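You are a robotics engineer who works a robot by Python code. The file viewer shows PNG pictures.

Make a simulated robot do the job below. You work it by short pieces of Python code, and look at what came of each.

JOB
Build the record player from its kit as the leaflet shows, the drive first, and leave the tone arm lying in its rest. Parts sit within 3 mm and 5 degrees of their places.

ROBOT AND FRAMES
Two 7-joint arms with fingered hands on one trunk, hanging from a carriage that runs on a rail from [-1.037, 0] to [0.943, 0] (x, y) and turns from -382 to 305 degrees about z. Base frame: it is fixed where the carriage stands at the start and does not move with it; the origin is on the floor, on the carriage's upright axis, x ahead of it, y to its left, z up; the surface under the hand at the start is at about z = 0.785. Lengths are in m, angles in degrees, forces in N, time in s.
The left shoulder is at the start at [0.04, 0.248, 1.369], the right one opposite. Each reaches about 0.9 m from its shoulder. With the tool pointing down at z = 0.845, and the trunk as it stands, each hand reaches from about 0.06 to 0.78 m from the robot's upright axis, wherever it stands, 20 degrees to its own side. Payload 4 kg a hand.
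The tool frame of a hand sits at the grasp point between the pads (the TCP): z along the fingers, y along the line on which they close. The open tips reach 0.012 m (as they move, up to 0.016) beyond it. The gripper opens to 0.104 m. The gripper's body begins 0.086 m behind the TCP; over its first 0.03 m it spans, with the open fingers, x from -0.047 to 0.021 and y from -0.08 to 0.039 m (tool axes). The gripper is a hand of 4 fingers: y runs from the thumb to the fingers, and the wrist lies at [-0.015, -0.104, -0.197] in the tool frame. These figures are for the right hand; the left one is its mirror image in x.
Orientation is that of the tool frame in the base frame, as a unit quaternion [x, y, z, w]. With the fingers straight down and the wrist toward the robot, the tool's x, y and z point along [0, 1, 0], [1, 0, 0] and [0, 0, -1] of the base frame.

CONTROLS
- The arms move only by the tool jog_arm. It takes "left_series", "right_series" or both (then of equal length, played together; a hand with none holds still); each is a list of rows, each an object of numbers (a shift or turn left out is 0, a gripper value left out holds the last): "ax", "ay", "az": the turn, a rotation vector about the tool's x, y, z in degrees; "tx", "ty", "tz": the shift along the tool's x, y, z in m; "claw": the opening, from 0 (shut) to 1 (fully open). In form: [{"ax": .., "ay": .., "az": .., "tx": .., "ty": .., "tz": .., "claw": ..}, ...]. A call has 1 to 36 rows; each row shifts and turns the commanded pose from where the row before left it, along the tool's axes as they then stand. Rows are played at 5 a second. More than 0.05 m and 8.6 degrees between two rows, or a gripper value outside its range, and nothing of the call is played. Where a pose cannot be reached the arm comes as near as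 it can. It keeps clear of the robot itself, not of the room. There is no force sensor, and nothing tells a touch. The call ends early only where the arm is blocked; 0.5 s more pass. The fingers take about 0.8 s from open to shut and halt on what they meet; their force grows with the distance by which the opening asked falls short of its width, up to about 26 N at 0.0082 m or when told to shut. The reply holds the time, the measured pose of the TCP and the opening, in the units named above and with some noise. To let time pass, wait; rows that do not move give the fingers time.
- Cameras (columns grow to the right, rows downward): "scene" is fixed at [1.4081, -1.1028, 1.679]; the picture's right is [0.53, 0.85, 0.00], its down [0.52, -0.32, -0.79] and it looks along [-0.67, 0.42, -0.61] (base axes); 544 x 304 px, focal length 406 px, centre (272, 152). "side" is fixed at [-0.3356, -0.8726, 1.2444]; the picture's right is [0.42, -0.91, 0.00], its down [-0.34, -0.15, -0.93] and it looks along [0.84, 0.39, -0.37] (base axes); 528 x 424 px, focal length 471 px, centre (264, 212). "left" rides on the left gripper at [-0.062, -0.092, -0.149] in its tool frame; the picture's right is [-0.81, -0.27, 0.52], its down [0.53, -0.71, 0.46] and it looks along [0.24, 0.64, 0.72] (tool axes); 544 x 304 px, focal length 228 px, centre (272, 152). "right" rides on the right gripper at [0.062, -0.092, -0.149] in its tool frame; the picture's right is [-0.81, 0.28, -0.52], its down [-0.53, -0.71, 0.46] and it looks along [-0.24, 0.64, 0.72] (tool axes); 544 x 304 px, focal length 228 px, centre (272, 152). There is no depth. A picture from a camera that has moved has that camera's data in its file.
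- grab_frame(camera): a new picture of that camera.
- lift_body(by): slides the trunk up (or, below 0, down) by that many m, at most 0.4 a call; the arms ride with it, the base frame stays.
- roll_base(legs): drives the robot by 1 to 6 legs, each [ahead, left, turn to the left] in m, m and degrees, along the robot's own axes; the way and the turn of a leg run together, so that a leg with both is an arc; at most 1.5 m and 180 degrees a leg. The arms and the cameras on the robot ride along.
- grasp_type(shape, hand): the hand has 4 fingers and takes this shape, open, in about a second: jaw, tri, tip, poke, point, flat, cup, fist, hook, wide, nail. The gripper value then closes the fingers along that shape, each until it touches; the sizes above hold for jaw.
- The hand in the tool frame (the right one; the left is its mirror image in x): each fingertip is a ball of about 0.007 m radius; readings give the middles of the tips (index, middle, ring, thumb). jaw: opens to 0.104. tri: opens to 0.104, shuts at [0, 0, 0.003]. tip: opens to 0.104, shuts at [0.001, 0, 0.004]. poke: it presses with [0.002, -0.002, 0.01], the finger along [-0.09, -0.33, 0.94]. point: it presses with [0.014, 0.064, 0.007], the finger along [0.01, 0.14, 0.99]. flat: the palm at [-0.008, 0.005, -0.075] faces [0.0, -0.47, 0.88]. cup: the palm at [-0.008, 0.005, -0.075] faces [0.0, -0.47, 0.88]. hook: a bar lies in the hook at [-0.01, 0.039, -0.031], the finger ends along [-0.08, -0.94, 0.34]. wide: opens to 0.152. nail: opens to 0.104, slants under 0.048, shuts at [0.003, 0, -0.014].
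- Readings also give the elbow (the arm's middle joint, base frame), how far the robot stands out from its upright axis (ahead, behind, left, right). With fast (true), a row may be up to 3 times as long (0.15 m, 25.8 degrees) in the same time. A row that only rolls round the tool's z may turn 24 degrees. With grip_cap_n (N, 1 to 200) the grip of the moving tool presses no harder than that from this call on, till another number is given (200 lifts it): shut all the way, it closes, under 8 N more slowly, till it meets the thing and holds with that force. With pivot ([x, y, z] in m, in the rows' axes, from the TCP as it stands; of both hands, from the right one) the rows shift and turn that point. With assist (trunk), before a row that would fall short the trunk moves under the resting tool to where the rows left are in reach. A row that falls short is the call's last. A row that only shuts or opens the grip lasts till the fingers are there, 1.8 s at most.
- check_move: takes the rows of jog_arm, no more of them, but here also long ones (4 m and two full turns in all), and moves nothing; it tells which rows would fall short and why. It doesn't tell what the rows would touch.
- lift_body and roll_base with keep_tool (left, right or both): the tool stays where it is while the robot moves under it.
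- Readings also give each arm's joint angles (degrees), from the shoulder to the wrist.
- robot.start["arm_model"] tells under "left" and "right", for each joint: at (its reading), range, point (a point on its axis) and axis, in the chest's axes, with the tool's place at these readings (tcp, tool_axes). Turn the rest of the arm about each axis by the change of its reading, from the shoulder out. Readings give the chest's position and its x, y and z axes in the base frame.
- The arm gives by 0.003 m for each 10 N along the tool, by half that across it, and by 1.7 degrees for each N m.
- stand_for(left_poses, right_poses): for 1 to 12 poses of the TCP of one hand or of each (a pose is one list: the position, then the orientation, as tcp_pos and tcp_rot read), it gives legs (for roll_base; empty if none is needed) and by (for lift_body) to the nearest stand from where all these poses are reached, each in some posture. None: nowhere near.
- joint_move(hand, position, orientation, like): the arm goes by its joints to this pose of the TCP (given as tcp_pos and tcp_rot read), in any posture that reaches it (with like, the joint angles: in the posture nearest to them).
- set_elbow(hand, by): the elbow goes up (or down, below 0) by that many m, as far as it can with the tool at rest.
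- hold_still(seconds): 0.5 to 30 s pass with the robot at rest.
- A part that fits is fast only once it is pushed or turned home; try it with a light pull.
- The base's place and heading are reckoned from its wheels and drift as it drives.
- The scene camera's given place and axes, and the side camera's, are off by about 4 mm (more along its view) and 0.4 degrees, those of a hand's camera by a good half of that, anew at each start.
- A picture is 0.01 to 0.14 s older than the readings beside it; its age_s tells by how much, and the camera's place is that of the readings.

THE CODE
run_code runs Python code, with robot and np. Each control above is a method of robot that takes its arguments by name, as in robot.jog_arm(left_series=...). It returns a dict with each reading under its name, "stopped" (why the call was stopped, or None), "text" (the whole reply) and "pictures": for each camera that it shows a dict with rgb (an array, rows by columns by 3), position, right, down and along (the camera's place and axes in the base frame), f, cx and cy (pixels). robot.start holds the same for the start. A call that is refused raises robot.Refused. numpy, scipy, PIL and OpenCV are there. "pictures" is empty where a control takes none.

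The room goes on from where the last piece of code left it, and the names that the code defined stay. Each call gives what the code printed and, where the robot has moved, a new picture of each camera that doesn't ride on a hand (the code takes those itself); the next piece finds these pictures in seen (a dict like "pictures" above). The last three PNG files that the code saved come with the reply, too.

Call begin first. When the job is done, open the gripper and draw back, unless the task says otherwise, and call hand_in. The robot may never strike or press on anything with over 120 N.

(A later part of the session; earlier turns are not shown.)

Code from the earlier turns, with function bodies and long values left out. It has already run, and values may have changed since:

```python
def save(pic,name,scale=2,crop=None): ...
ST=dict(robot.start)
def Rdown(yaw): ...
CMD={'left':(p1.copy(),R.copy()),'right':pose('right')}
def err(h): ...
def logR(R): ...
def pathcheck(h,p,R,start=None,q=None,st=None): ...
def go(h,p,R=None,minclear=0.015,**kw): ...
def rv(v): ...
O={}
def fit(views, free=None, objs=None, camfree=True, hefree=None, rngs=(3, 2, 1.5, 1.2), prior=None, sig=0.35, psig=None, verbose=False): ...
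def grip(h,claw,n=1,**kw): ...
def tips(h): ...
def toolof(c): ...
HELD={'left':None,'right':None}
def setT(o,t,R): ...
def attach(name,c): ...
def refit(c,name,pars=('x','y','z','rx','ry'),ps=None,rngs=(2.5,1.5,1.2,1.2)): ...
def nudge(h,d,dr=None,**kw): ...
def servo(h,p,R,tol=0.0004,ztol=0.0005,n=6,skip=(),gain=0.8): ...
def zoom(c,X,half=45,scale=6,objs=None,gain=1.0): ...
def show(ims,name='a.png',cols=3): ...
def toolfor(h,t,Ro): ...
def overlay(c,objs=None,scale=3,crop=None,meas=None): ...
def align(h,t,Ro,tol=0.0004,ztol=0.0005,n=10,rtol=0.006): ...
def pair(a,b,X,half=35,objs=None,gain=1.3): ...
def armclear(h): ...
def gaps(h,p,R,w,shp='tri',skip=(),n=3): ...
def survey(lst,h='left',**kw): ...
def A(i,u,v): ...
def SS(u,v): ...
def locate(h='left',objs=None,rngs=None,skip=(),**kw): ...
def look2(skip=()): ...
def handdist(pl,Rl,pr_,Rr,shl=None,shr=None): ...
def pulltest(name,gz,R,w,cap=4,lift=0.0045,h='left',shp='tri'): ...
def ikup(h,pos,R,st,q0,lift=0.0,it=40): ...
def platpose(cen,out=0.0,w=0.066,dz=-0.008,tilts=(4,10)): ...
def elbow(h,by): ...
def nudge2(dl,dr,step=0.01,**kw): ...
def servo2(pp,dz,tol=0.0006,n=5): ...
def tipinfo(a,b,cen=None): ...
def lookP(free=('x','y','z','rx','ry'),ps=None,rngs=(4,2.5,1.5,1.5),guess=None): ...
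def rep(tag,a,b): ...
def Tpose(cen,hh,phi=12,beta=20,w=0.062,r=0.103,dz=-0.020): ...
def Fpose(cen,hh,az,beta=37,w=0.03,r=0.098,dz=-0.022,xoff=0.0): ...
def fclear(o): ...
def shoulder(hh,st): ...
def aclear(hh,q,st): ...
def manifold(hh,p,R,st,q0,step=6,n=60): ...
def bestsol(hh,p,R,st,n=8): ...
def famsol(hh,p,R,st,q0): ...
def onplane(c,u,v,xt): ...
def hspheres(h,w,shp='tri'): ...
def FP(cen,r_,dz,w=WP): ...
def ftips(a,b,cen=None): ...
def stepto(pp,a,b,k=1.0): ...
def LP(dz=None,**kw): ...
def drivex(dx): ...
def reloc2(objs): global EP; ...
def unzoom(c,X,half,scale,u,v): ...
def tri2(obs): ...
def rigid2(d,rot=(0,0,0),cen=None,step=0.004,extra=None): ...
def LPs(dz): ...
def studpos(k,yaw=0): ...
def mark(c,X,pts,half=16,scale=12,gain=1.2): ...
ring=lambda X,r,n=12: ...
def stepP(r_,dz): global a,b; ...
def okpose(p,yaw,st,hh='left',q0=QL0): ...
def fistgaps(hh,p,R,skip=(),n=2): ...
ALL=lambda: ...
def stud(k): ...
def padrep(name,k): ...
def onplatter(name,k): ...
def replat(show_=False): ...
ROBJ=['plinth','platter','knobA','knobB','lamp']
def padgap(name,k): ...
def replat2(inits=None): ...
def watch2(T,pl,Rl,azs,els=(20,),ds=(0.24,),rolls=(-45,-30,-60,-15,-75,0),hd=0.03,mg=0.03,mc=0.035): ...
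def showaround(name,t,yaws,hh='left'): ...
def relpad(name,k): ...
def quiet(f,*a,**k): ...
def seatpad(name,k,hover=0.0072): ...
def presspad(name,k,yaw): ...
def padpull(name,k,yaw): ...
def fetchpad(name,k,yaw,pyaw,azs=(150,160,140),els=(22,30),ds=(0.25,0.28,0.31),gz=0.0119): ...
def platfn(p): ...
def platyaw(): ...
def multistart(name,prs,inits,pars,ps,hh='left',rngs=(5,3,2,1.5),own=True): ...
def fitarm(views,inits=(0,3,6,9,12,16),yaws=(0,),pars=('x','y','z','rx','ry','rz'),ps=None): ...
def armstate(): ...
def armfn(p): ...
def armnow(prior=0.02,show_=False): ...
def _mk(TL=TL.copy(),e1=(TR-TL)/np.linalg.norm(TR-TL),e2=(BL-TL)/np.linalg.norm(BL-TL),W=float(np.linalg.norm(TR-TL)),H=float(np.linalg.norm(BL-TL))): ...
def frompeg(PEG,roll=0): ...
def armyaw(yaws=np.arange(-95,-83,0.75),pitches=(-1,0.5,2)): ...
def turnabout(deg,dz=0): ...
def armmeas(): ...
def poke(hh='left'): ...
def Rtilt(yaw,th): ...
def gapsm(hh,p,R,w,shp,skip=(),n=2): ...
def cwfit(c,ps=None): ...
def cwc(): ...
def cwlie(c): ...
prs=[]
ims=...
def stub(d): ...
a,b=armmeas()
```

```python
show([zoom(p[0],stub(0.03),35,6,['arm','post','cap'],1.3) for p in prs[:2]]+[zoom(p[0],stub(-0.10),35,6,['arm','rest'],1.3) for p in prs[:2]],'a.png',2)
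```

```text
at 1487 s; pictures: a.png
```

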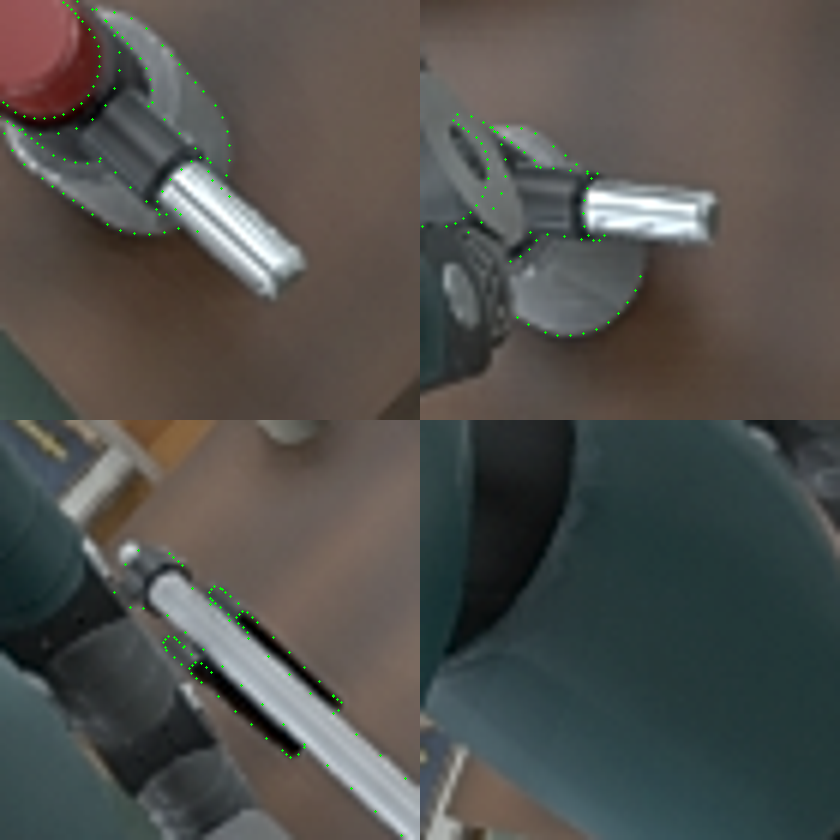

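```python
O['cw'].on=False;O['hand_left'].on=False;O['hand_right'].on=False
ROBJ[:]=['plinth','platter','knobA','knobB','lamp','post','cap','rest']
vs=[prs[0][0],prs[1][0],prs[2][0],prs[2][1],b]
for v in vs[3:]: print(fit([v],objs=ROBJ,rngs=(2.5,2,2)))
r=refit(vs,'arm',('x','y','z','rx','ry','rz'),dict(x=.0007,y=.0007,z=.001,rx=.02,ry=.01,rz=.01),(2,1.5,1.2));print(r,armstate(),np.round(stub(0.0422)*1000,1),np.round(stub(0.024)*1000,1))
show([zoom(v,stub(0.03),30,7,['arm','post','cap'],1.3) for v in (vs[0],vs[1],vs[3],vs[4])],'a.png',2)
O['cw'].on=True
```

```text
{'plinth': (0.59, 19), 'platter': (0.34, 75), 'knobA': (0.4, 12), 'post': (0.5, 14), 'cap': (0.42, 25), 'rest': (0.58, 37)}
{'plinth': (0.58, 19), 'platter': (0.34, 75), 'knobA': (0.4, 12), 'post': (0.52, 14), 'cap': (0.41, 24), 'rest': (0.59, 37)}
(0.48, 347) hub [ 576.9 -492.8  872.9] pitch(front down) 0.0 roll 0.0 yaw -90.7 [ 577.4 -450.6  881.9] [ 577.2 -468.8  881.9]
at 1487 s; pictures: a.png
```

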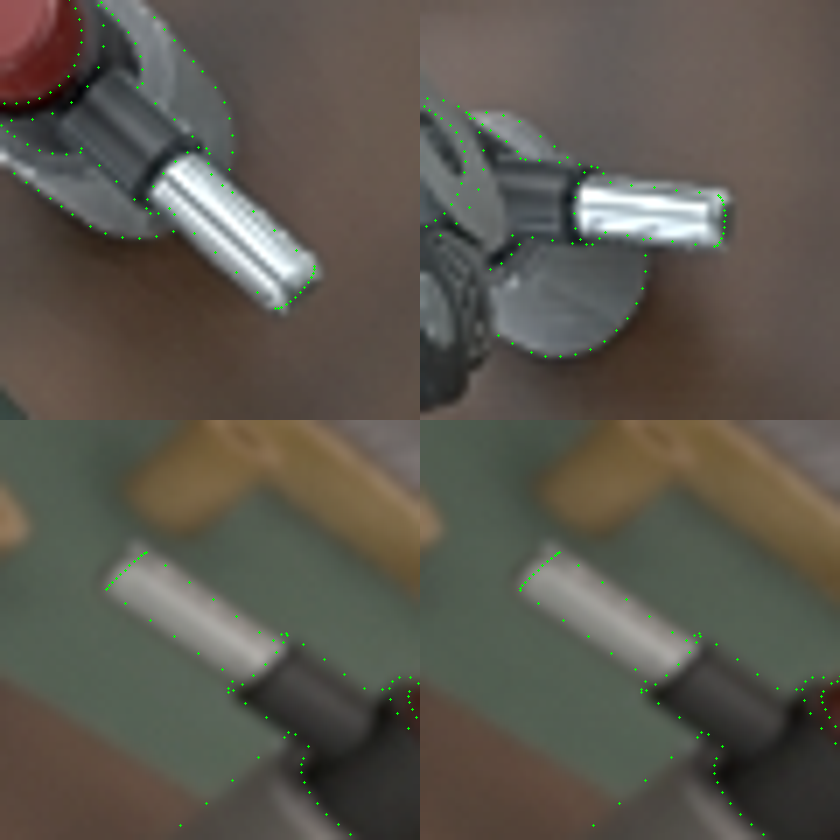

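```python
O['arm'].p['d2']=0.043
c=locate('left');t,Rc=O['cw'].T();ax=O['arm'].T()[1][:,0].copy()
v=np.cross(Rc[:,2],ax);RoC=rv(v)@Rc
tC=stub(0.043+0.004+0.016)+[0,0,0.0002]
p,R=toolfor('left',tC,RoC);print(p,np.round(R,3),gaps('left',p,R,0.026,'tip',skip=('cw',)))
pa,Ra_=toolof(c);d=p-pa
nudge('left',[d[0],d[1]+0.002,0],logR(R@Ra_.T));nudge('left',[0,0,d[2]+0.008],step=0.008)
c=align('left',tC+[0,0.001,0],RoC,tol=0.0006,ztol=0.0005);print(armclear('left'))
a,b=look2();show(pair(a,b,stub(0.045),35,['cw','arm'])+pair(a,b,stub(0.045),35,[]),'a.png',2)
```

```text
[ 0.5767 -0.4378  0.8875] [[-0.019 -1.     0.   ]
 [-1.     0.019 -0.004]
 [ 0.004 -0.    -1.   ]] [('arm', 12.3), ('cap', 22.5), ('post', 31.0)]
align 5 err [ 0.38 -0.18  0.06] [-0.24  0.05 -0.17]
0.141
at 1492 s; pictures: scene, side, a.png
```

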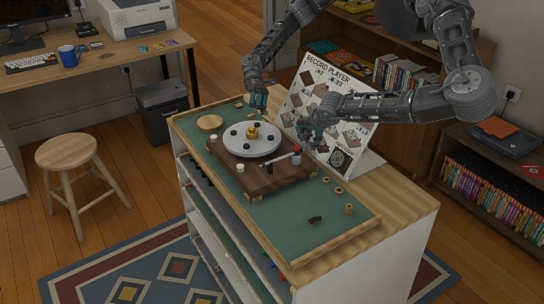

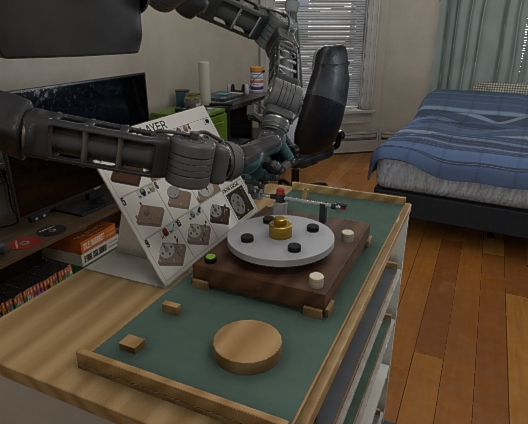

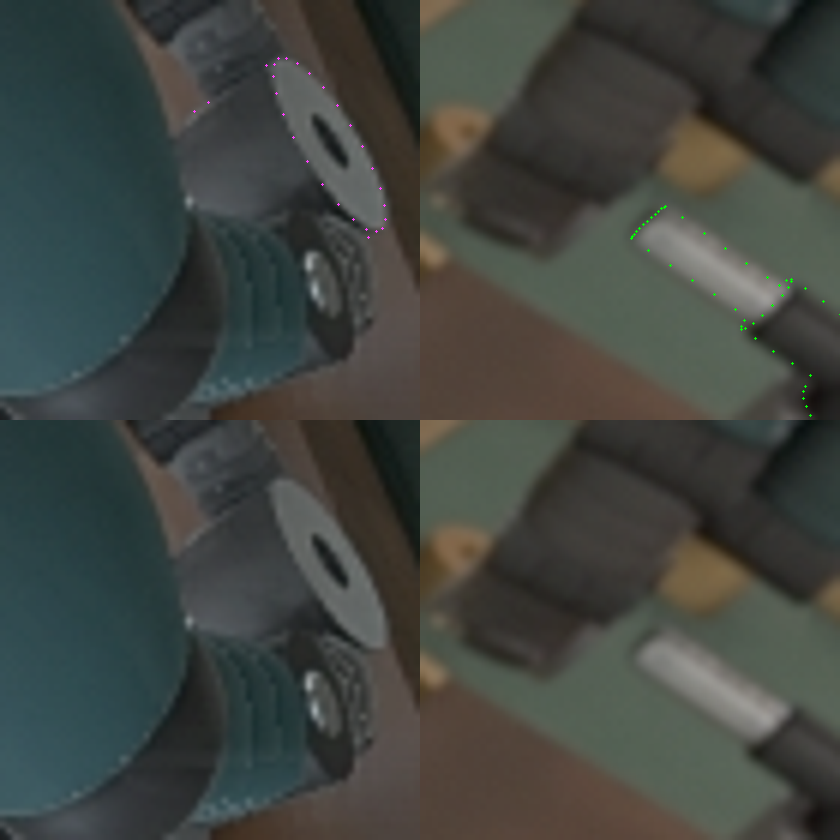

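```python
def nohand(f):
    on={k:O[k].on for k in('hand_left','hand_right')}
    for k in on:O[k].on=False
    try: return f()
    finally:
        for k in on:O[k].on=on[k]
print(np.round(cwc()*1000,1),np.round(stub(0.056)*1000,1))
show(nohand(lambda:[zoom(b,stub(0.05),28,10,['cw','arm'],1.6),zoom(b,stub(0.05),28,10,[],1.6)]),'a.png',2)
```

```text
[ 577.2 -436.7  882. ] [ 577.6 -436.8  881.9]
at 1492 s; pictures: a.png
```

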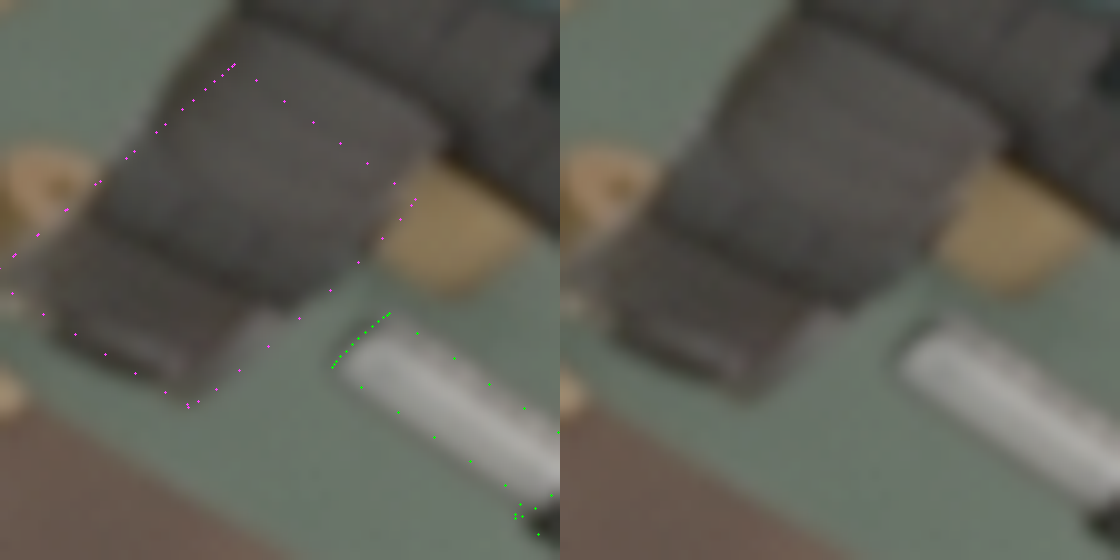

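```python
def slide(name,steps,line,ax,maxlag=0.0025,maxslip=0.0015,zoff=0.0,ref=None):
    c=locate('left');p0=toolof(c)[0];tot=0;t00=O[name].T()[0].copy()
    for s in steps:
        e=line+[0,0,zoff]-O[name].T()[0];e-=ax*(e@ax);d=ax*s+np.clip(e*0.5,-0.0005,0.0005)
        nudge('left',d,step=0.004,check=False);tot+=s;c=locate('left');p=toolof(c)[0];lag=tot-(p-p0)@ax
        T=O[name].T();r=refit(c,name,('x','y','z','rx','ry','rz') if name!='cw' else('x','y','z','rx','ry'),dict(x=.0007,y=.0015,z=.0005,rx=.03,ry=.03,rz=.03),(3,2,1.3,1.2));t1,R1=O[name].T();setT(O[name],*T)
        sl=t1-T[0];e=T[0]-line;al=e@ax;e-=ax*al
        print('  cmd %.1f lag %.1f along %.1f off %s slip %s rot %s %s tipx %s'%(tot*1000,lag*1000,al*1000,np.round(e[[0,2]]*1000,1),np.round(sl*1000,1),np.round(np.degrees(logR(R1@T[1].T)),1),r,np.round(tips('left')[[0,3],0]*1000,1)))
        if lag>maxlag or -sl@ax>maxslip: print('  blocked');break
    return c
line=stub(0.0241+0.016)
c=slide('cw',[0.002,0.002,0.002,0.002,0.002,0.002],line,ax,zoff=0.0002)
a,b=look2();show(pair(a,b,stub(0.04),35,['cw','arm'])+pair(a,b,stub(0.04),35,[]),'a.png',2)
```

```text
cmd 2.0 lag -0.8 along -21.3 off [ 0.4 -0.5] slip [-0.3  0.  -0.1] rot [ 0.2 -0.1 -0. ] (0.23, 26) tipx [-0.8 -0.4]
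  cmd 4.0 lag -0.1 along -20.0 off [0.5 0.6] slip [-0.3  0.  -0.1] rot [ 0.1 -0.  -0. ] (0.22, 26) tipx [-0.8 -0.4]
  cmd 6.0 lag -0.4 along -17.7 off [0.4 0.5] slip [-0.3  0.  -0.1] rot [ 0.3 -0.1 -0. ] (0.23, 26) tipx [-0.8 -0.4]
  cmd 8.0 lag 0.3 along -16.4 off [-0.4  0.1] slip [-0.3  0.  -0.1] rot [ 0.1 -0.1 -0. ] (0.22, 26) tipx [-0.8 -0.4]
  cmd 10.0 lag -0.3 along -13.8 off [-0.5 -0.2] slip [ 0.  -0.5 -0.1] rot [ 0.4  0.  -0. ] (0.29, 25) tipx [-0.8  0.9]
  cmd 12.0 lag -0.0 along -12.0 off [-0.  -0.4] slip [ 0.1 -0.5 -0.2] rot [ 0.1  0.  -0. ] (0.32, 24) tipx [-0.8  0.9]
at 1495 s; pictures: scene, side, a.png
```

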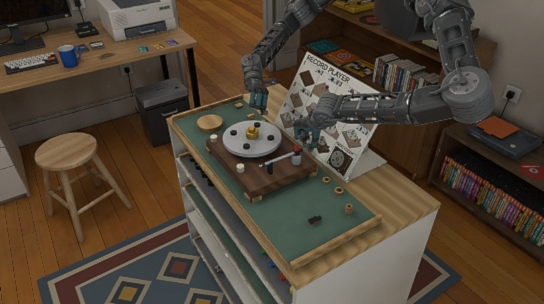

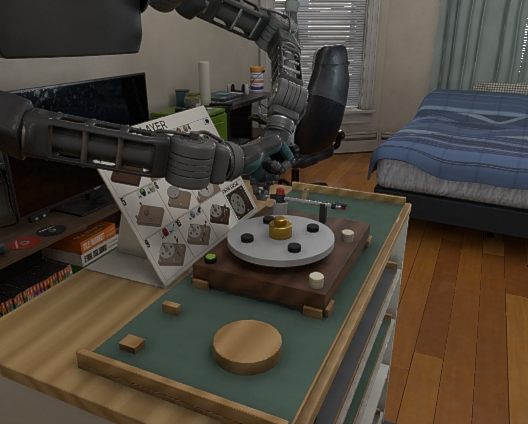

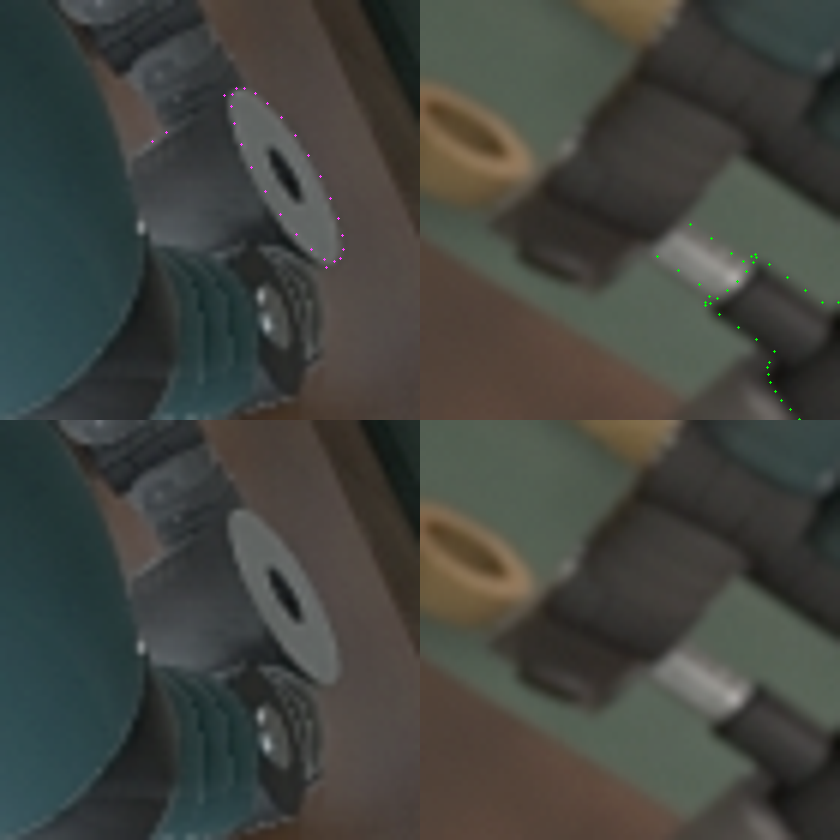

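```python
c=slide('cw',[0.002]*6+[0.0015,0.0015],line,ax,zoff=0.0004)
a,b=look2();show(pair(a,b,stub(0.035),35,['cw','arm'])+pair(a,b,stub(0.035),35,[]),'a.png',2)
save(overlay(b,['arm','rest','post','cap'],3,(60,70,260,240)),'b.png',1)
```

```text
cmd 2.0 lag -0.3 along -9.7 off [-0.1  0.4] slip [ 0.1 -0.5 -0.1] rot [ 0.5  0.  -0. ] (0.28, 24) tipx [-0.8  0.9]
  cmd 4.0 lag 0.3 along -8.3 off [-0.   0.3] slip [ 0.1 -0.5 -0.1] rot [ 0.5  0.  -0. ] (0.28, 24) tipx [-0.8  0.9]
  cmd 6.0 lag 0.3 along -6.4 off [-0.3  1. ] slip [ 0.  -0.3 -0.2] rot [ 0.3 -0.  -0. ] (0.28, 25) tipx [-0.8  0.1]
  cmd 8.0 lag 1.1 along -5.1 off [ 0.1 -0.4] slip [ 0.  -0.3 -0.2] rot [-0.1 -0.   0. ] (0.26, 25) tipx [-0.8  0.1]
  cmd 10.0 lag 0.1 along -2.1 off [0.1 0.5] slip [ 0.  -0.3 -0.2] rot [ 0.3 -0.  -0. ] (0.26, 25) tipx [-0.8  0.1]
  cmd 12.0 lag -0.1 along 0.0 off [-0.1  0.7] slip [-0.1 -0.3 -0.2] rot [ 0.2 -0.  -0. ] (0.35, 22) tipx [-0.8  0.1]
  cmd 13.5 lag 0.2 along 1.3 off [0.2 0.2] slip [-0.2  0.7 -0.1] rot [ 0.6 -0.1 -0. ] (0.39, 22) tipx [-0.8 -0.7]
  cmd 15.0 lag 0.9 along 2.0 off [-0.3  0.4] slip [0.  1.3 0. ] rot [ 0.8 -0.1 -0. ] (0.47, 24) tipx [-0.8 -2.1]
at 1499 s; pictures: scene, side, a.png, b.png
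```

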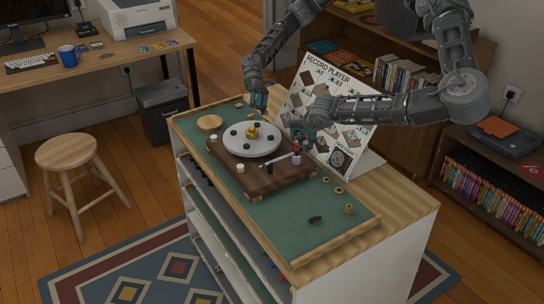

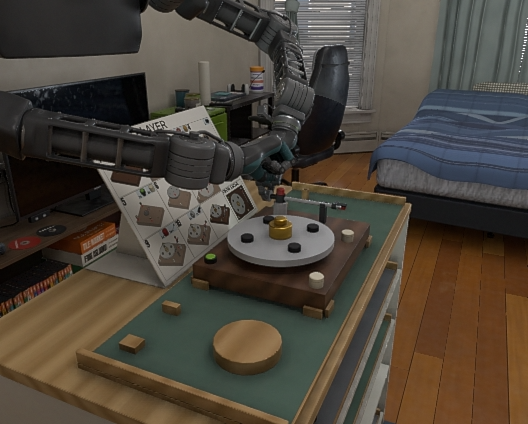

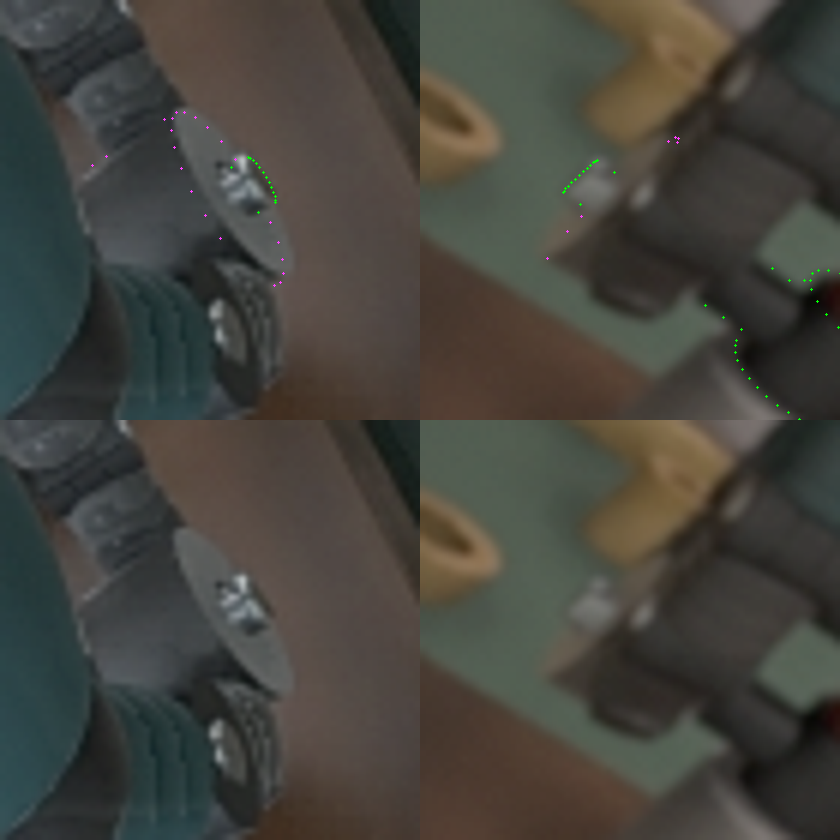

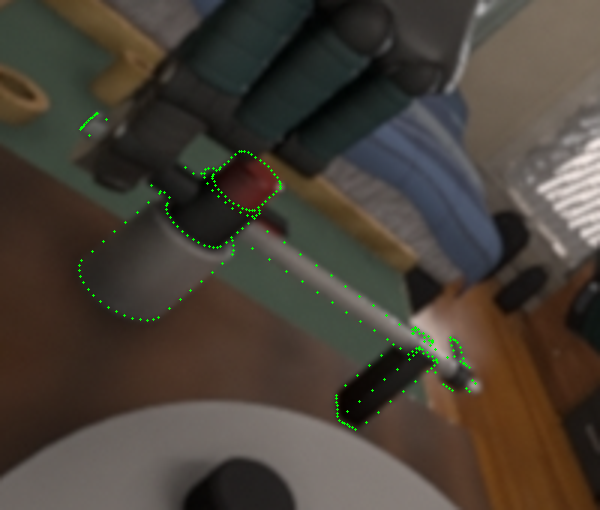

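```python
def cwrel(tag=''):
    c=locate('left');T=O['cw'].T();r=refit(c,'cw',('x','y','z','rx','ry'),dict(x=.0005,y=.003,z=.0005,rx=.02,ry=.02),(4,2.5,1.3,1.2));t1,R1=O['cw'].T();attach('cw',c) if HELD['left'] else None
    print(tag,'cw along %.1f'%((t1-line)@ax*1000),'tcp along %.1f'%((toolof(c)[0]-line)@ax*1000),'off',np.round((t1-line)[[0,2]]*1000,1),r,'tipx',np.round(tips('left')[[0,3],0]*1000,1),'w',ST['left_width']);return c
cwrel('start')
grip('left',0,grip_cap_n=20);cwrel('cap20')
for i in range(3):
    nudge('left',ax*0.0015,check=False);c=cwrel('push')
a,b=look2();show(pair(a,b,stub(0.035),35,[]),'a.png',2)
```

```text
start cw along 0.7 tcp along 10.1 off [-0.3  0.4] (0.46, 24) tipx [-0.8 -2.1] w 0.0192
cap20 cw along 0.9 tcp along 10.0 off [-0.6  0.5] (0.43, 23) tipx [-0.8 -1.4] w 0.0174
push cw along 1.0 tcp along 10.6 off [-0.8  0. ] (0.29, 24) tipx [-1.3 -1.4] w 0.0171
push cw along 1.0 tcp along 11.0 off [-0.8  0.2] (0.26, 27) tipx [-1.3 -2.4] w 0.0171
push cw along 1.1 tcp along 11.1 off [-0.8  0.1] (0.29, 27) tipx [-1.3 -2.4] w 0.0171
at 1501 s; pictures: scene, side, a.png
```

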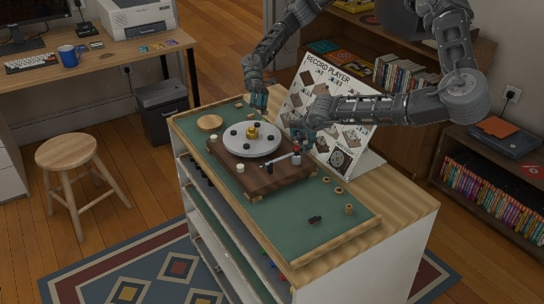

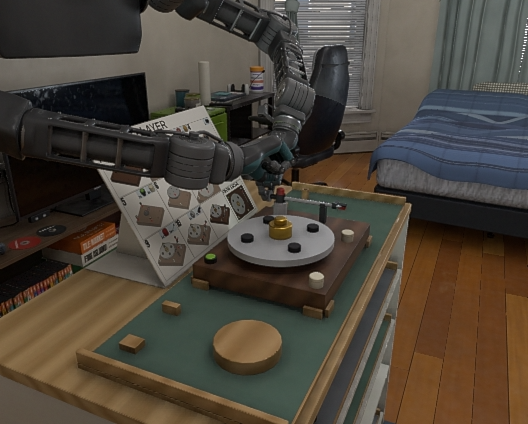

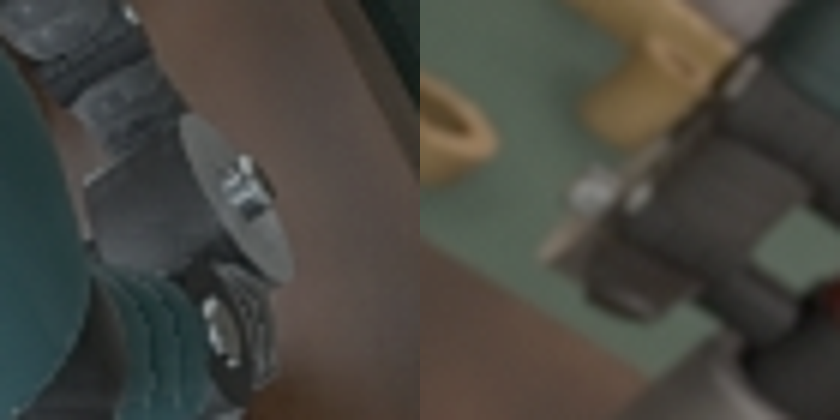

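```python
nudge('left',-ax*0.003,check=False);cwrel('eased')
nudge('left',-ax*0.002,check=False);cwrel('eased')
grip('left',0,grip_cap_n=5);cwrel('cap5')
ims=[]
for i in range(3):
    nudge('left',-ax*0.0015,check=False);c=cwrel('pull')
a,b=look2();show(pair(a,b,stub(0.035),35,[]),'a.png',2)
```

```text
eased cw along 1.1 tcp along 10.7 off [-1.  -0.4] (0.33, 22) tipx [-1.3 -1.3] w 0.0164
eased cw along 1.1 tcp along 9.4 off [ 0.  -0.8] (0.32, 24) tipx [-1.3  0.1] w 0.0163
cap5 cw along 1.1 tcp along 9.1 off [-0.3 -1. ] (0.27, 25) tipx [0.3 0.9] w 0.0171
pull cw along 0.4 tcp along 8.5 off [ 0.2 -0.8] (0.34, 26) tipx [-1.   0.9] w 0.0187
pull cw along -1.2 tcp along 7.0 off [-0.1 -0.3] (0.31, 27) tipx [-1.  -0.2] w 0.0195
pull cw along -2.1 tcp along 6.1 off [ 0.3 -0.7] (0.31, 29) tipx [-1.  -0.2] w 0.0195
at 1504 s; pictures: scene, side, a.png
```

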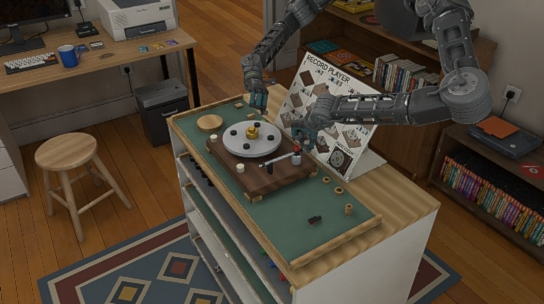

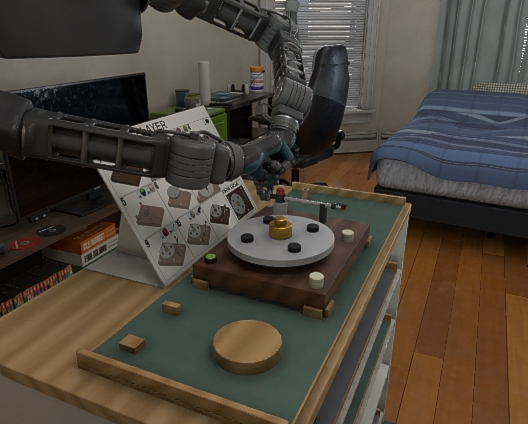

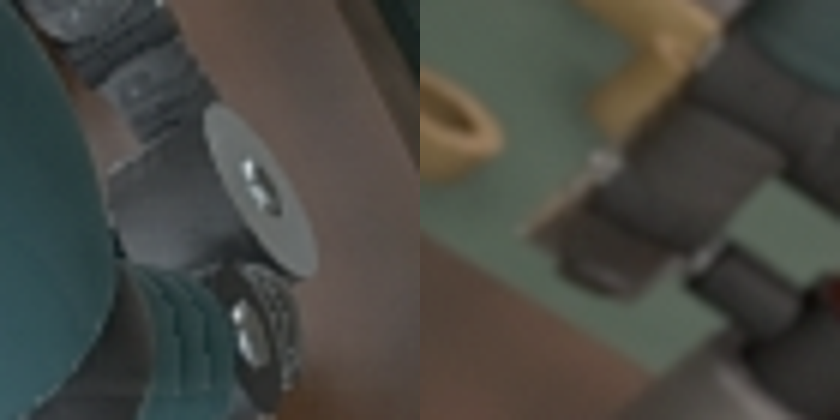

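```python
grip('left',0,grip_cap_n=24);c=cwrel('cap24');print(err('left'))
e=line+[0,0,0.0002]-O['cw'].T()[0];e-=ax*(e@ax);nudge('left',e);c=cwrel('centred');print(err('left'))
for i in range(6):
    nudge('left',ax*0.0015,check=False);c=cwrel('push');t,R=O['cw'].T();print('    ',err('left'),'cw tilt',np.round(np.degrees(np.cross(ax,R[:,2])),1))
    if -err('left')[0]@ax>6: break
a,b=look2();show(pair(a,b,stub(0.035),35,[]),'a.png',2)
```

```text
cap24 cw along -2.2 tcp along 5.9 off [-0.1 -0.7] (0.3, 27) tipx [-0.5 -1.4] w 0.0168
(array([ 3.3, -0.7,  3.1]), array([ 0.3, -0.2,  0.1]))
centred cw along -2.5 tcp along 5.9 off [-0.1 -0. ] (0.28, 25) tipx [-0.5 -1.4] w 0.0154
(array([ 3.2, -0.8,  3.3]), array([ 0.3, -0.2,  0.1]))
push cw along -0.1 tcp along 8.3 off [-0.4 -0.5] (0.34, 23) tipx [-0.5 -1.4] w 0.0154
     (array([ 4. , -2.5,  1. ]), array([ 0.3, -0. ,  0.1])) cw tilt [ 1.1 -0.   0.1]
push cw along 0.6 tcp along 8.8 off [-0.9 -0.6] (0.38, 24) tipx [-0.5 -1.4] w 0.0154
     (array([ 2.2, -1.5,  2.2]), array([ 0.3, -0.2,  0.1])) cw tilt [ 1.1 -0.   0.2]
push cw along 1.3 tcp along 9.6 off [-1.5 -1.2] (0.35, 22) tipx [-0.5 -1.4] w 0.0154
     (array([2.6, 0.3, 0.5]), array([ 0.3, -0.2,  0.1])) cw tilt [ 1.2 -0.   0.1]
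push cw along 1.4 tcp along 10.3 off [-1.7 -0.6] (0.36, 25) tipx [-0.5 -1.4] w 0.0154
     (array([ 1.7, -0.3,  2.1]), array([ 0.4, -0.1,  0.1])) cw tilt [ 1.1 -0.   0.1]
push cw along 1.5 tcp along 10.5 off [-1.7 -0.6] (0.35, 28) tipx [-0.5 -1.4] w 0.0158
     (array([1.9, 1.1, 2.3]), array([ 0.4, -0.1,  0.1])) cw tilt [ 1.3 -0.   0.1]
push cw along 1.5 tcp along 11.0 off [-2.2 -0.7] (0.25, 25) tipx [-0.5 -2.2] w 0.0158
     (array([1.9, 1.9, 1.6]), array([ 0.5, -0. ,  0.1])) cw tilt [ 1.1 -0.   0.1]
at 1509 s; pictures: scene, side, a.png
```

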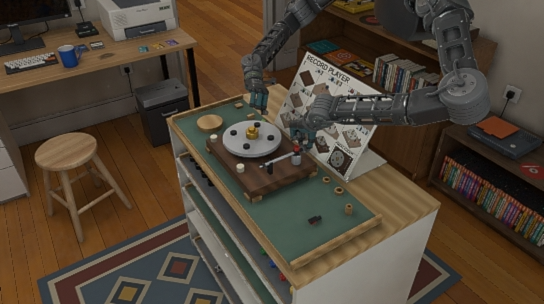

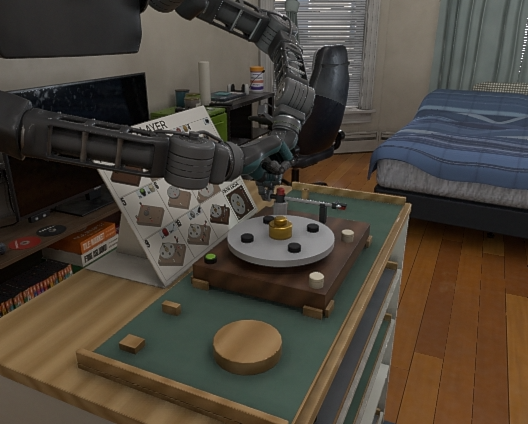

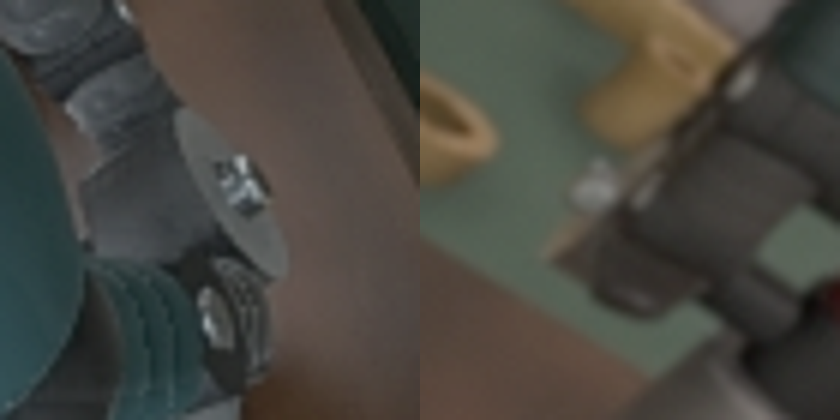

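```python
nudge('left',[0.0015,0,0.0005],check=False);c=cwrel('recentre');print('    ',err('left'))
for i in range(3):
    e=line-O['cw'].T()[0];e-=ax*(e@ax)
    nudge('left',ax*0.0015+np.clip(e*0.6,-0.001,0.001),check=False);c=cwrel('push');t,R=O['cw'].T();print('    ',err('left'),'cw tilt',np.round(np.degrees(np.cross(ax,R[:,2])),1))
    if tips('left')[[0,3],0].min()<-0.005: break
a,b=look2();show(pair(a,b,stub(0.035),35,[]),'a.png',2)
save(overlay(b,['arm','rest','post','cap'],3,(60,70,260,240)),'b.png',1)
```

```text
recentre cw along 1.5 tcp along 11.1 off [-1.6 -0.6] (0.25, 27) tipx [-0.5 -2.2] w 0.0158
     (array([0.6, 2.4, 2. ]), array([ 0.4,  0.1, -0.1]))
push cw along 1.6 tcp along 11.4 off [-1.3 -0.9] (0.23, 26) tipx [-0.5 -2.2] w 0.0159
     (array([0. , 3.6, 1.6]), array([ 0.2,  0.1, -0.2])) cw tilt [ 0.7 -0.  -0.2]
push cw along 1.4 tcp along 11.8 off [-0.8 -0.5] (0.3, 27) tipx [-0.5 -2.2] w 0.0157
     (array([-0.4,  5.3, -0.1]), array([ 0.4,  0.1, -0.4])) cw tilt [ 1.4 -0.  -0.3]
push cw along 1.5 tcp along 11.9 off [-0.6 -0.6] (0.32, 28) tipx [-0.8 -1.8] w 0.0156
     (array([0.8, 6.3, 0.3]), array([ 0.4,  0.1, -0.2])) cw tilt [ 1.5 -0.  -0.3]
at 1511 s; pictures: scene, side, a.png, b.png
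```

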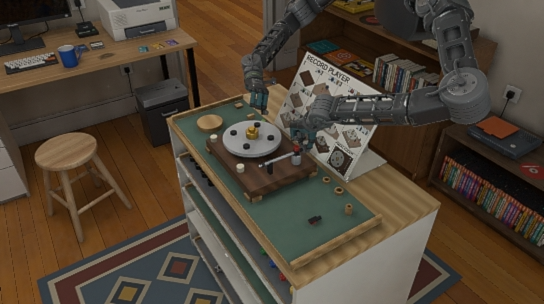

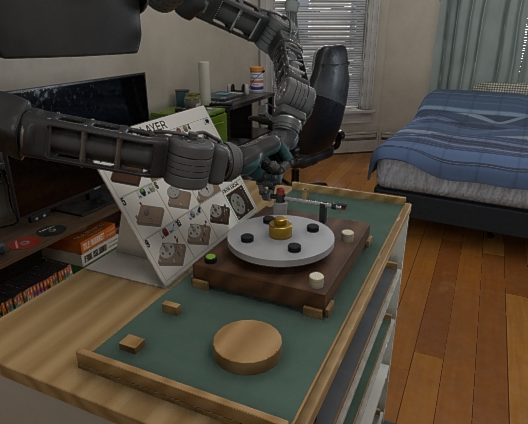

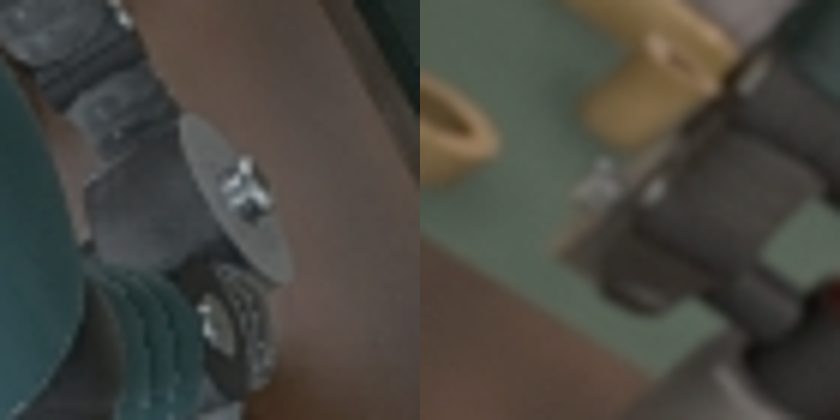

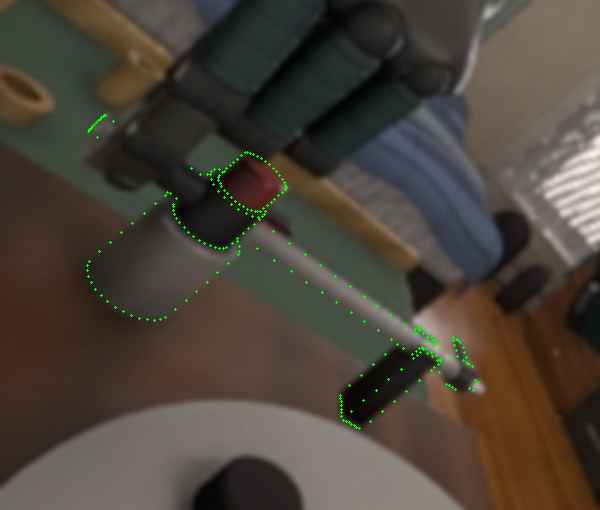

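```python
for i in range(3):
    e=line-O['cw'].T()[0];e-=ax*(e@ax)
    nudge('left',-ax*0.0027+np.clip(e*0.6,-0.001,0.001),check=False);cwrel('eased');print('    ',err('left'))
grip('left',0,grip_cap_n=5);cwrel('cap5')
for i in range(4):
    e=line-O['cw'].T()[0];e-=ax*(e@ax)
    nudge('left',-ax*0.0015+np.clip(e*0.6,-0.001,0.001),check=False);c=cwrel('pull');print('    ',err('left'))
    if (O['cw'].T()[0]-line)@ax<-0.0015: break
a,b=look2();show(pair(a,b,stub(0.035),35,[]),'a.png',2)
```

```text
eased cw along 1.4 tcp along 11.3 off [-0.3  0.1] (0.33, 27) tipx [-0.8 -1.8] w 0.0149
     (array([-1. ,  3.2,  1.2]), array([ 0.2,  0.2, -0.4]))
eased cw along 1.3 tcp along 10.4 off [-0.2 -0.2] (0.32, 25) tipx [-0.8 -1. ] w 0.0152
     (array([-0.1,  2.1,  1.7]), array([ 0. ,  0.2, -0.2]))
eased cw along 1.3 tcp along 9.3 off [-0.2  0.2] (0.28, 22) tipx [ 0.1 -0.7] w 0.0149
     (array([-0.2, -0.4,  0.5]), array([ 0. ,  0.2, -0.1]))
cap5 cw along 1.2 tcp along 9.4 off [0.2 0.2] (0.31, 19) tipx [-1.3 -0.1] w 0.0158
pull cw along -0.0 tcp along 9.3 off [1.9 1.7] (0.34, 23) tipx [0.2 0.1] w 0.0175
     (array([ 1. , -0.6,  3.7]), array([-0.1,  0.2,  0.1]))
pull cw along -0.2 tcp along 8.4 off [2.  1.3] (0.23, 28) tipx [-0.1  0.6] w 0.0151
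     (array([ 2.2, -1.8,  4.8]), array([-0.3,  0.2, -0.1]))
pull cw along -0.3 tcp along 7.9 off [1.8 0.2] (0.28, 26) tipx [-0.1  0.6] w 0.0153
     (array([ 2.9, -2.8,  5.1]), array([-0.5,  0.2, -0.1]))
pull cw along -1.5 tcp along 6.8 off [1.5 0. ] (0.27, 29) tipx [-0.5 -0.8] w 0.0155
     (array([ 2.6, -4. ,  5.7]), array([-0.4,  0.1, -0.1]))
at 1515 s; pictures: scene, side, a.png
```

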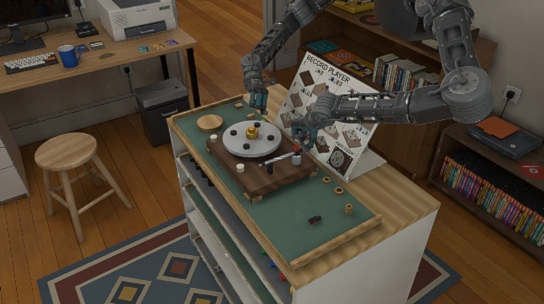

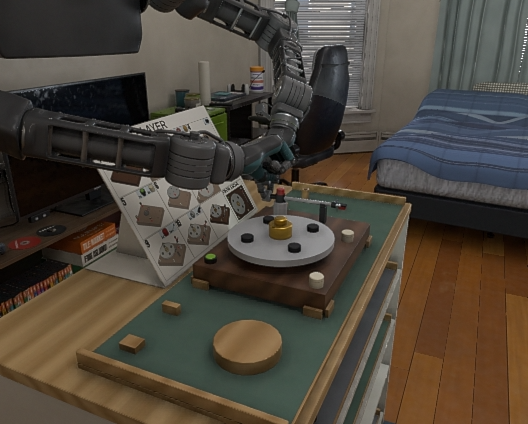

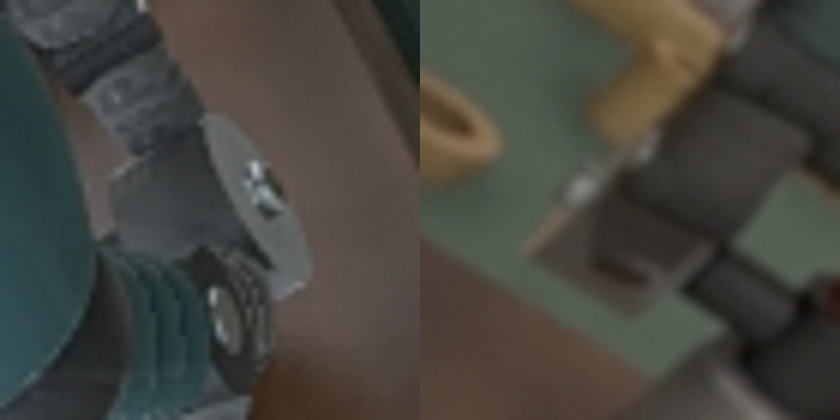

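```python
nudge('left',ax*0.004,check=False);cwrel('back')
grip('left',0.036/0.104,grip_cap_n=200);HELD['left']=None;print(err('left'))
c=cwrel('open')
nudge('left',[0,0,0.035],step=0.008,check=False)
a,b=look2(skip=('arm',));show(pair(a,b,stub(0.035),35,['cw','arm'])+pair(a,b,stub(0.035),35,[]),'a.png',2)
save(overlay(b,['arm','rest','post','cap','cw'],4,(60,70,260,240)),'b.png',1);print(b['fit'],b['d'])
```

```text
back cw along -0.8 tcp along 8.3 off [ 1.2 -0.2] (0.28, 29) tipx [-0.4 -0.8] w 0.0155
(array([ 2.5, -1. ,  4. ]), array([-0.1, -0.1, -0.1]))
open cw along -0.1 tcp along 8.8 off [0.8 0.1] (0.21, 39) tipx [-0.1  0. ] w 0.038
{'plinth': (0.57, 18), 'platter': (0.34, 76), 'knobA': (0.48, 12), 'post': (0.47, 16), 'cap': (0.5, 25), 'rest': (0.59, 37)} [-0.0012  0.0005 -0.0003 -0.0007  0.0008  0.0003]
at 1519 s; pictures: scene, side, a.png, b.png
```

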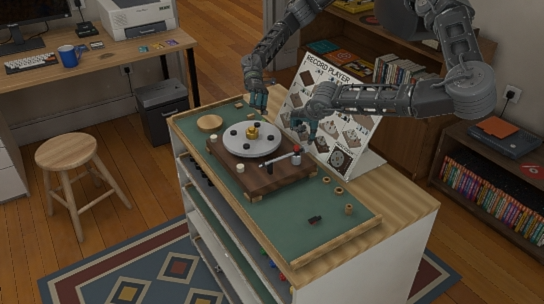

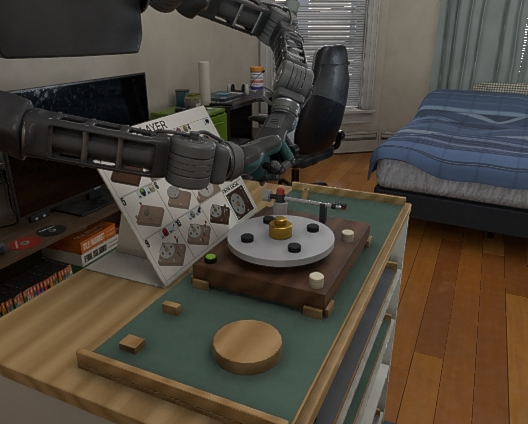

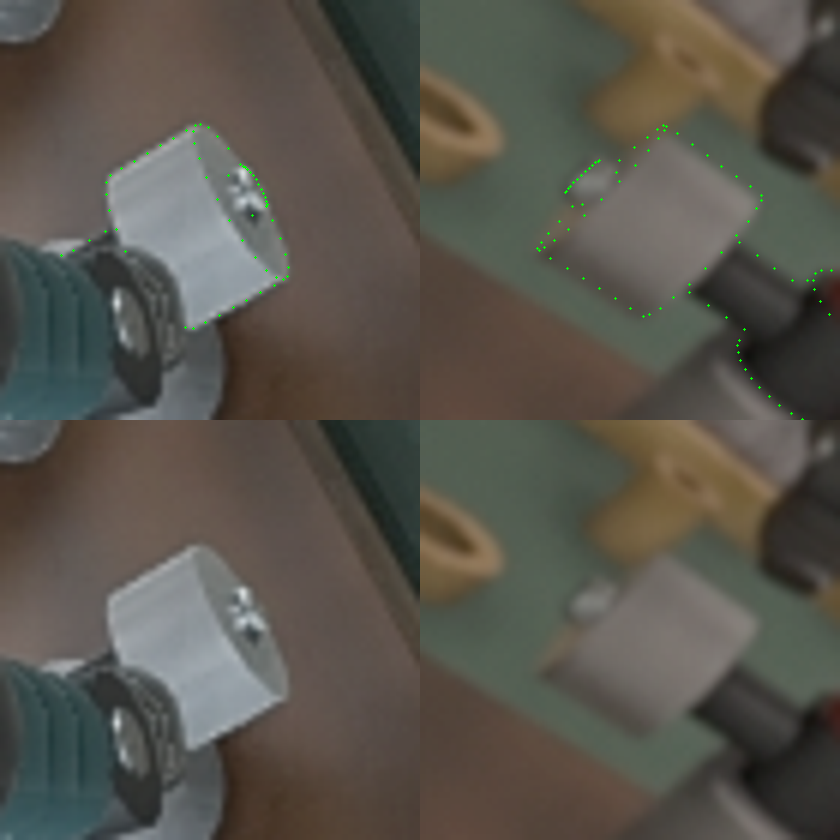

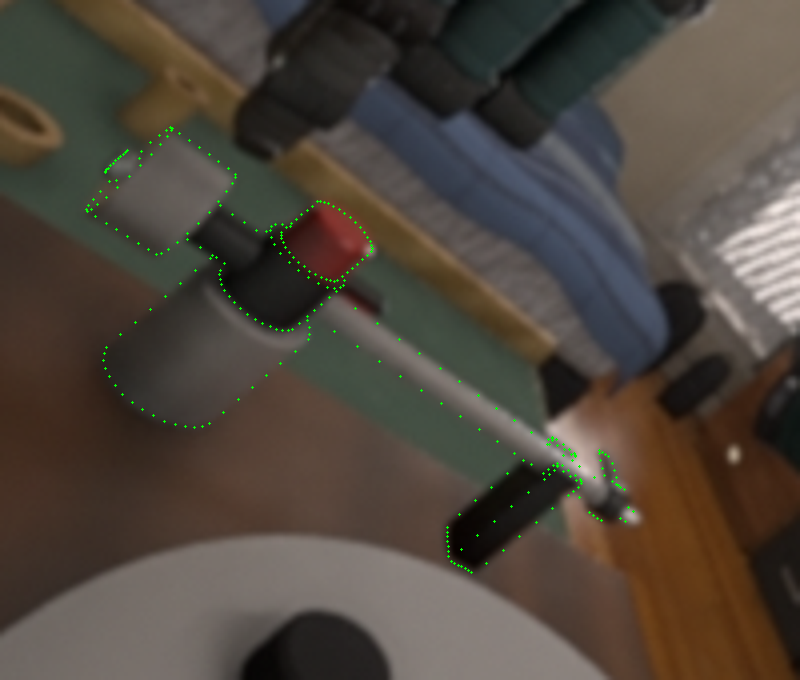

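```python
R180=Rdown(179.3);g=cwc()+[-0.001,0,0.002]
pa,Ra_=toolof(a);nudge('left',[g[0]-pa[0],g[1]-pa[1],0]);nudge('left',[0,0,g[2]-pa[2]+0.008],step=0.008);c=servo('left',g,R180,tol=0.0007,ztol=0.0007,skip=('arm',))
grip('left',0,grip_cap_n=4);c=cwrel('cap4');attach('cw',c);print(err('left'));b0=locate('right');i0=[zoom(c,stub(0.04),25,8,[],1.3),zoom(b0,stub(0.035),25,8,[],1.3)];z0=toolof(c)[0]
for i in range(4):
    e=z0-toolof(c)[0];e-=ax*(e@ax)
    nudge('left',-ax*0.0015+np.clip(e*0.6,-0.001,0.001),check=False);c=cwrel('pull');print('    ',err('left'))
    if (O['cw'].T()[0]-line)@ax<-0.003: break
b1=locate('right');show(i0+[zoom(c,stub(0.04),25,8,[],1.3),zoom(b1,stub(0.035),25,8,[],1.3)],'a.png',2)
```

```text
servo 2 err [-0.19  0.09  0.44] [ 0.32  0.17 -0.13]
cap4 cw along 0.0 tcp along 8.0 off [0.5 0.1] (0.26, 27) tipx [-0.3 -0.1] w 0.0208
(array([ 2.6, -2.6,  2.4]), array([-0.1, -0.2,  0.1]))
pull cw along -0.8 tcp along 7.1 off [0.8 0.1] (0.24, 28) tipx [0.5 0.3] w 0.0224
     (array([ 1.7, -2. ,  2.6]), array([-0.2, -0.1,  0.1]))
pull cw along -2.5 tcp along 5.3 off [0.7 0. ] (0.22, 27) tipx [0.5 0.3] w 0.0225
     (array([ 3.8, -1.3,  2.2]), array([-0.1, -0.2,  0.1]))
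pull cw along -3.8 tcp along 4.0 off [ 0.3 -0.6] (0.2, 28) tipx [0.5 0.3] w 0.0225
     (array([ 2.8, -2.8,  2.4]), array([-0.1, -0.2,  0.1]))
at 1525 s; pictures: scene, side, a.png
```

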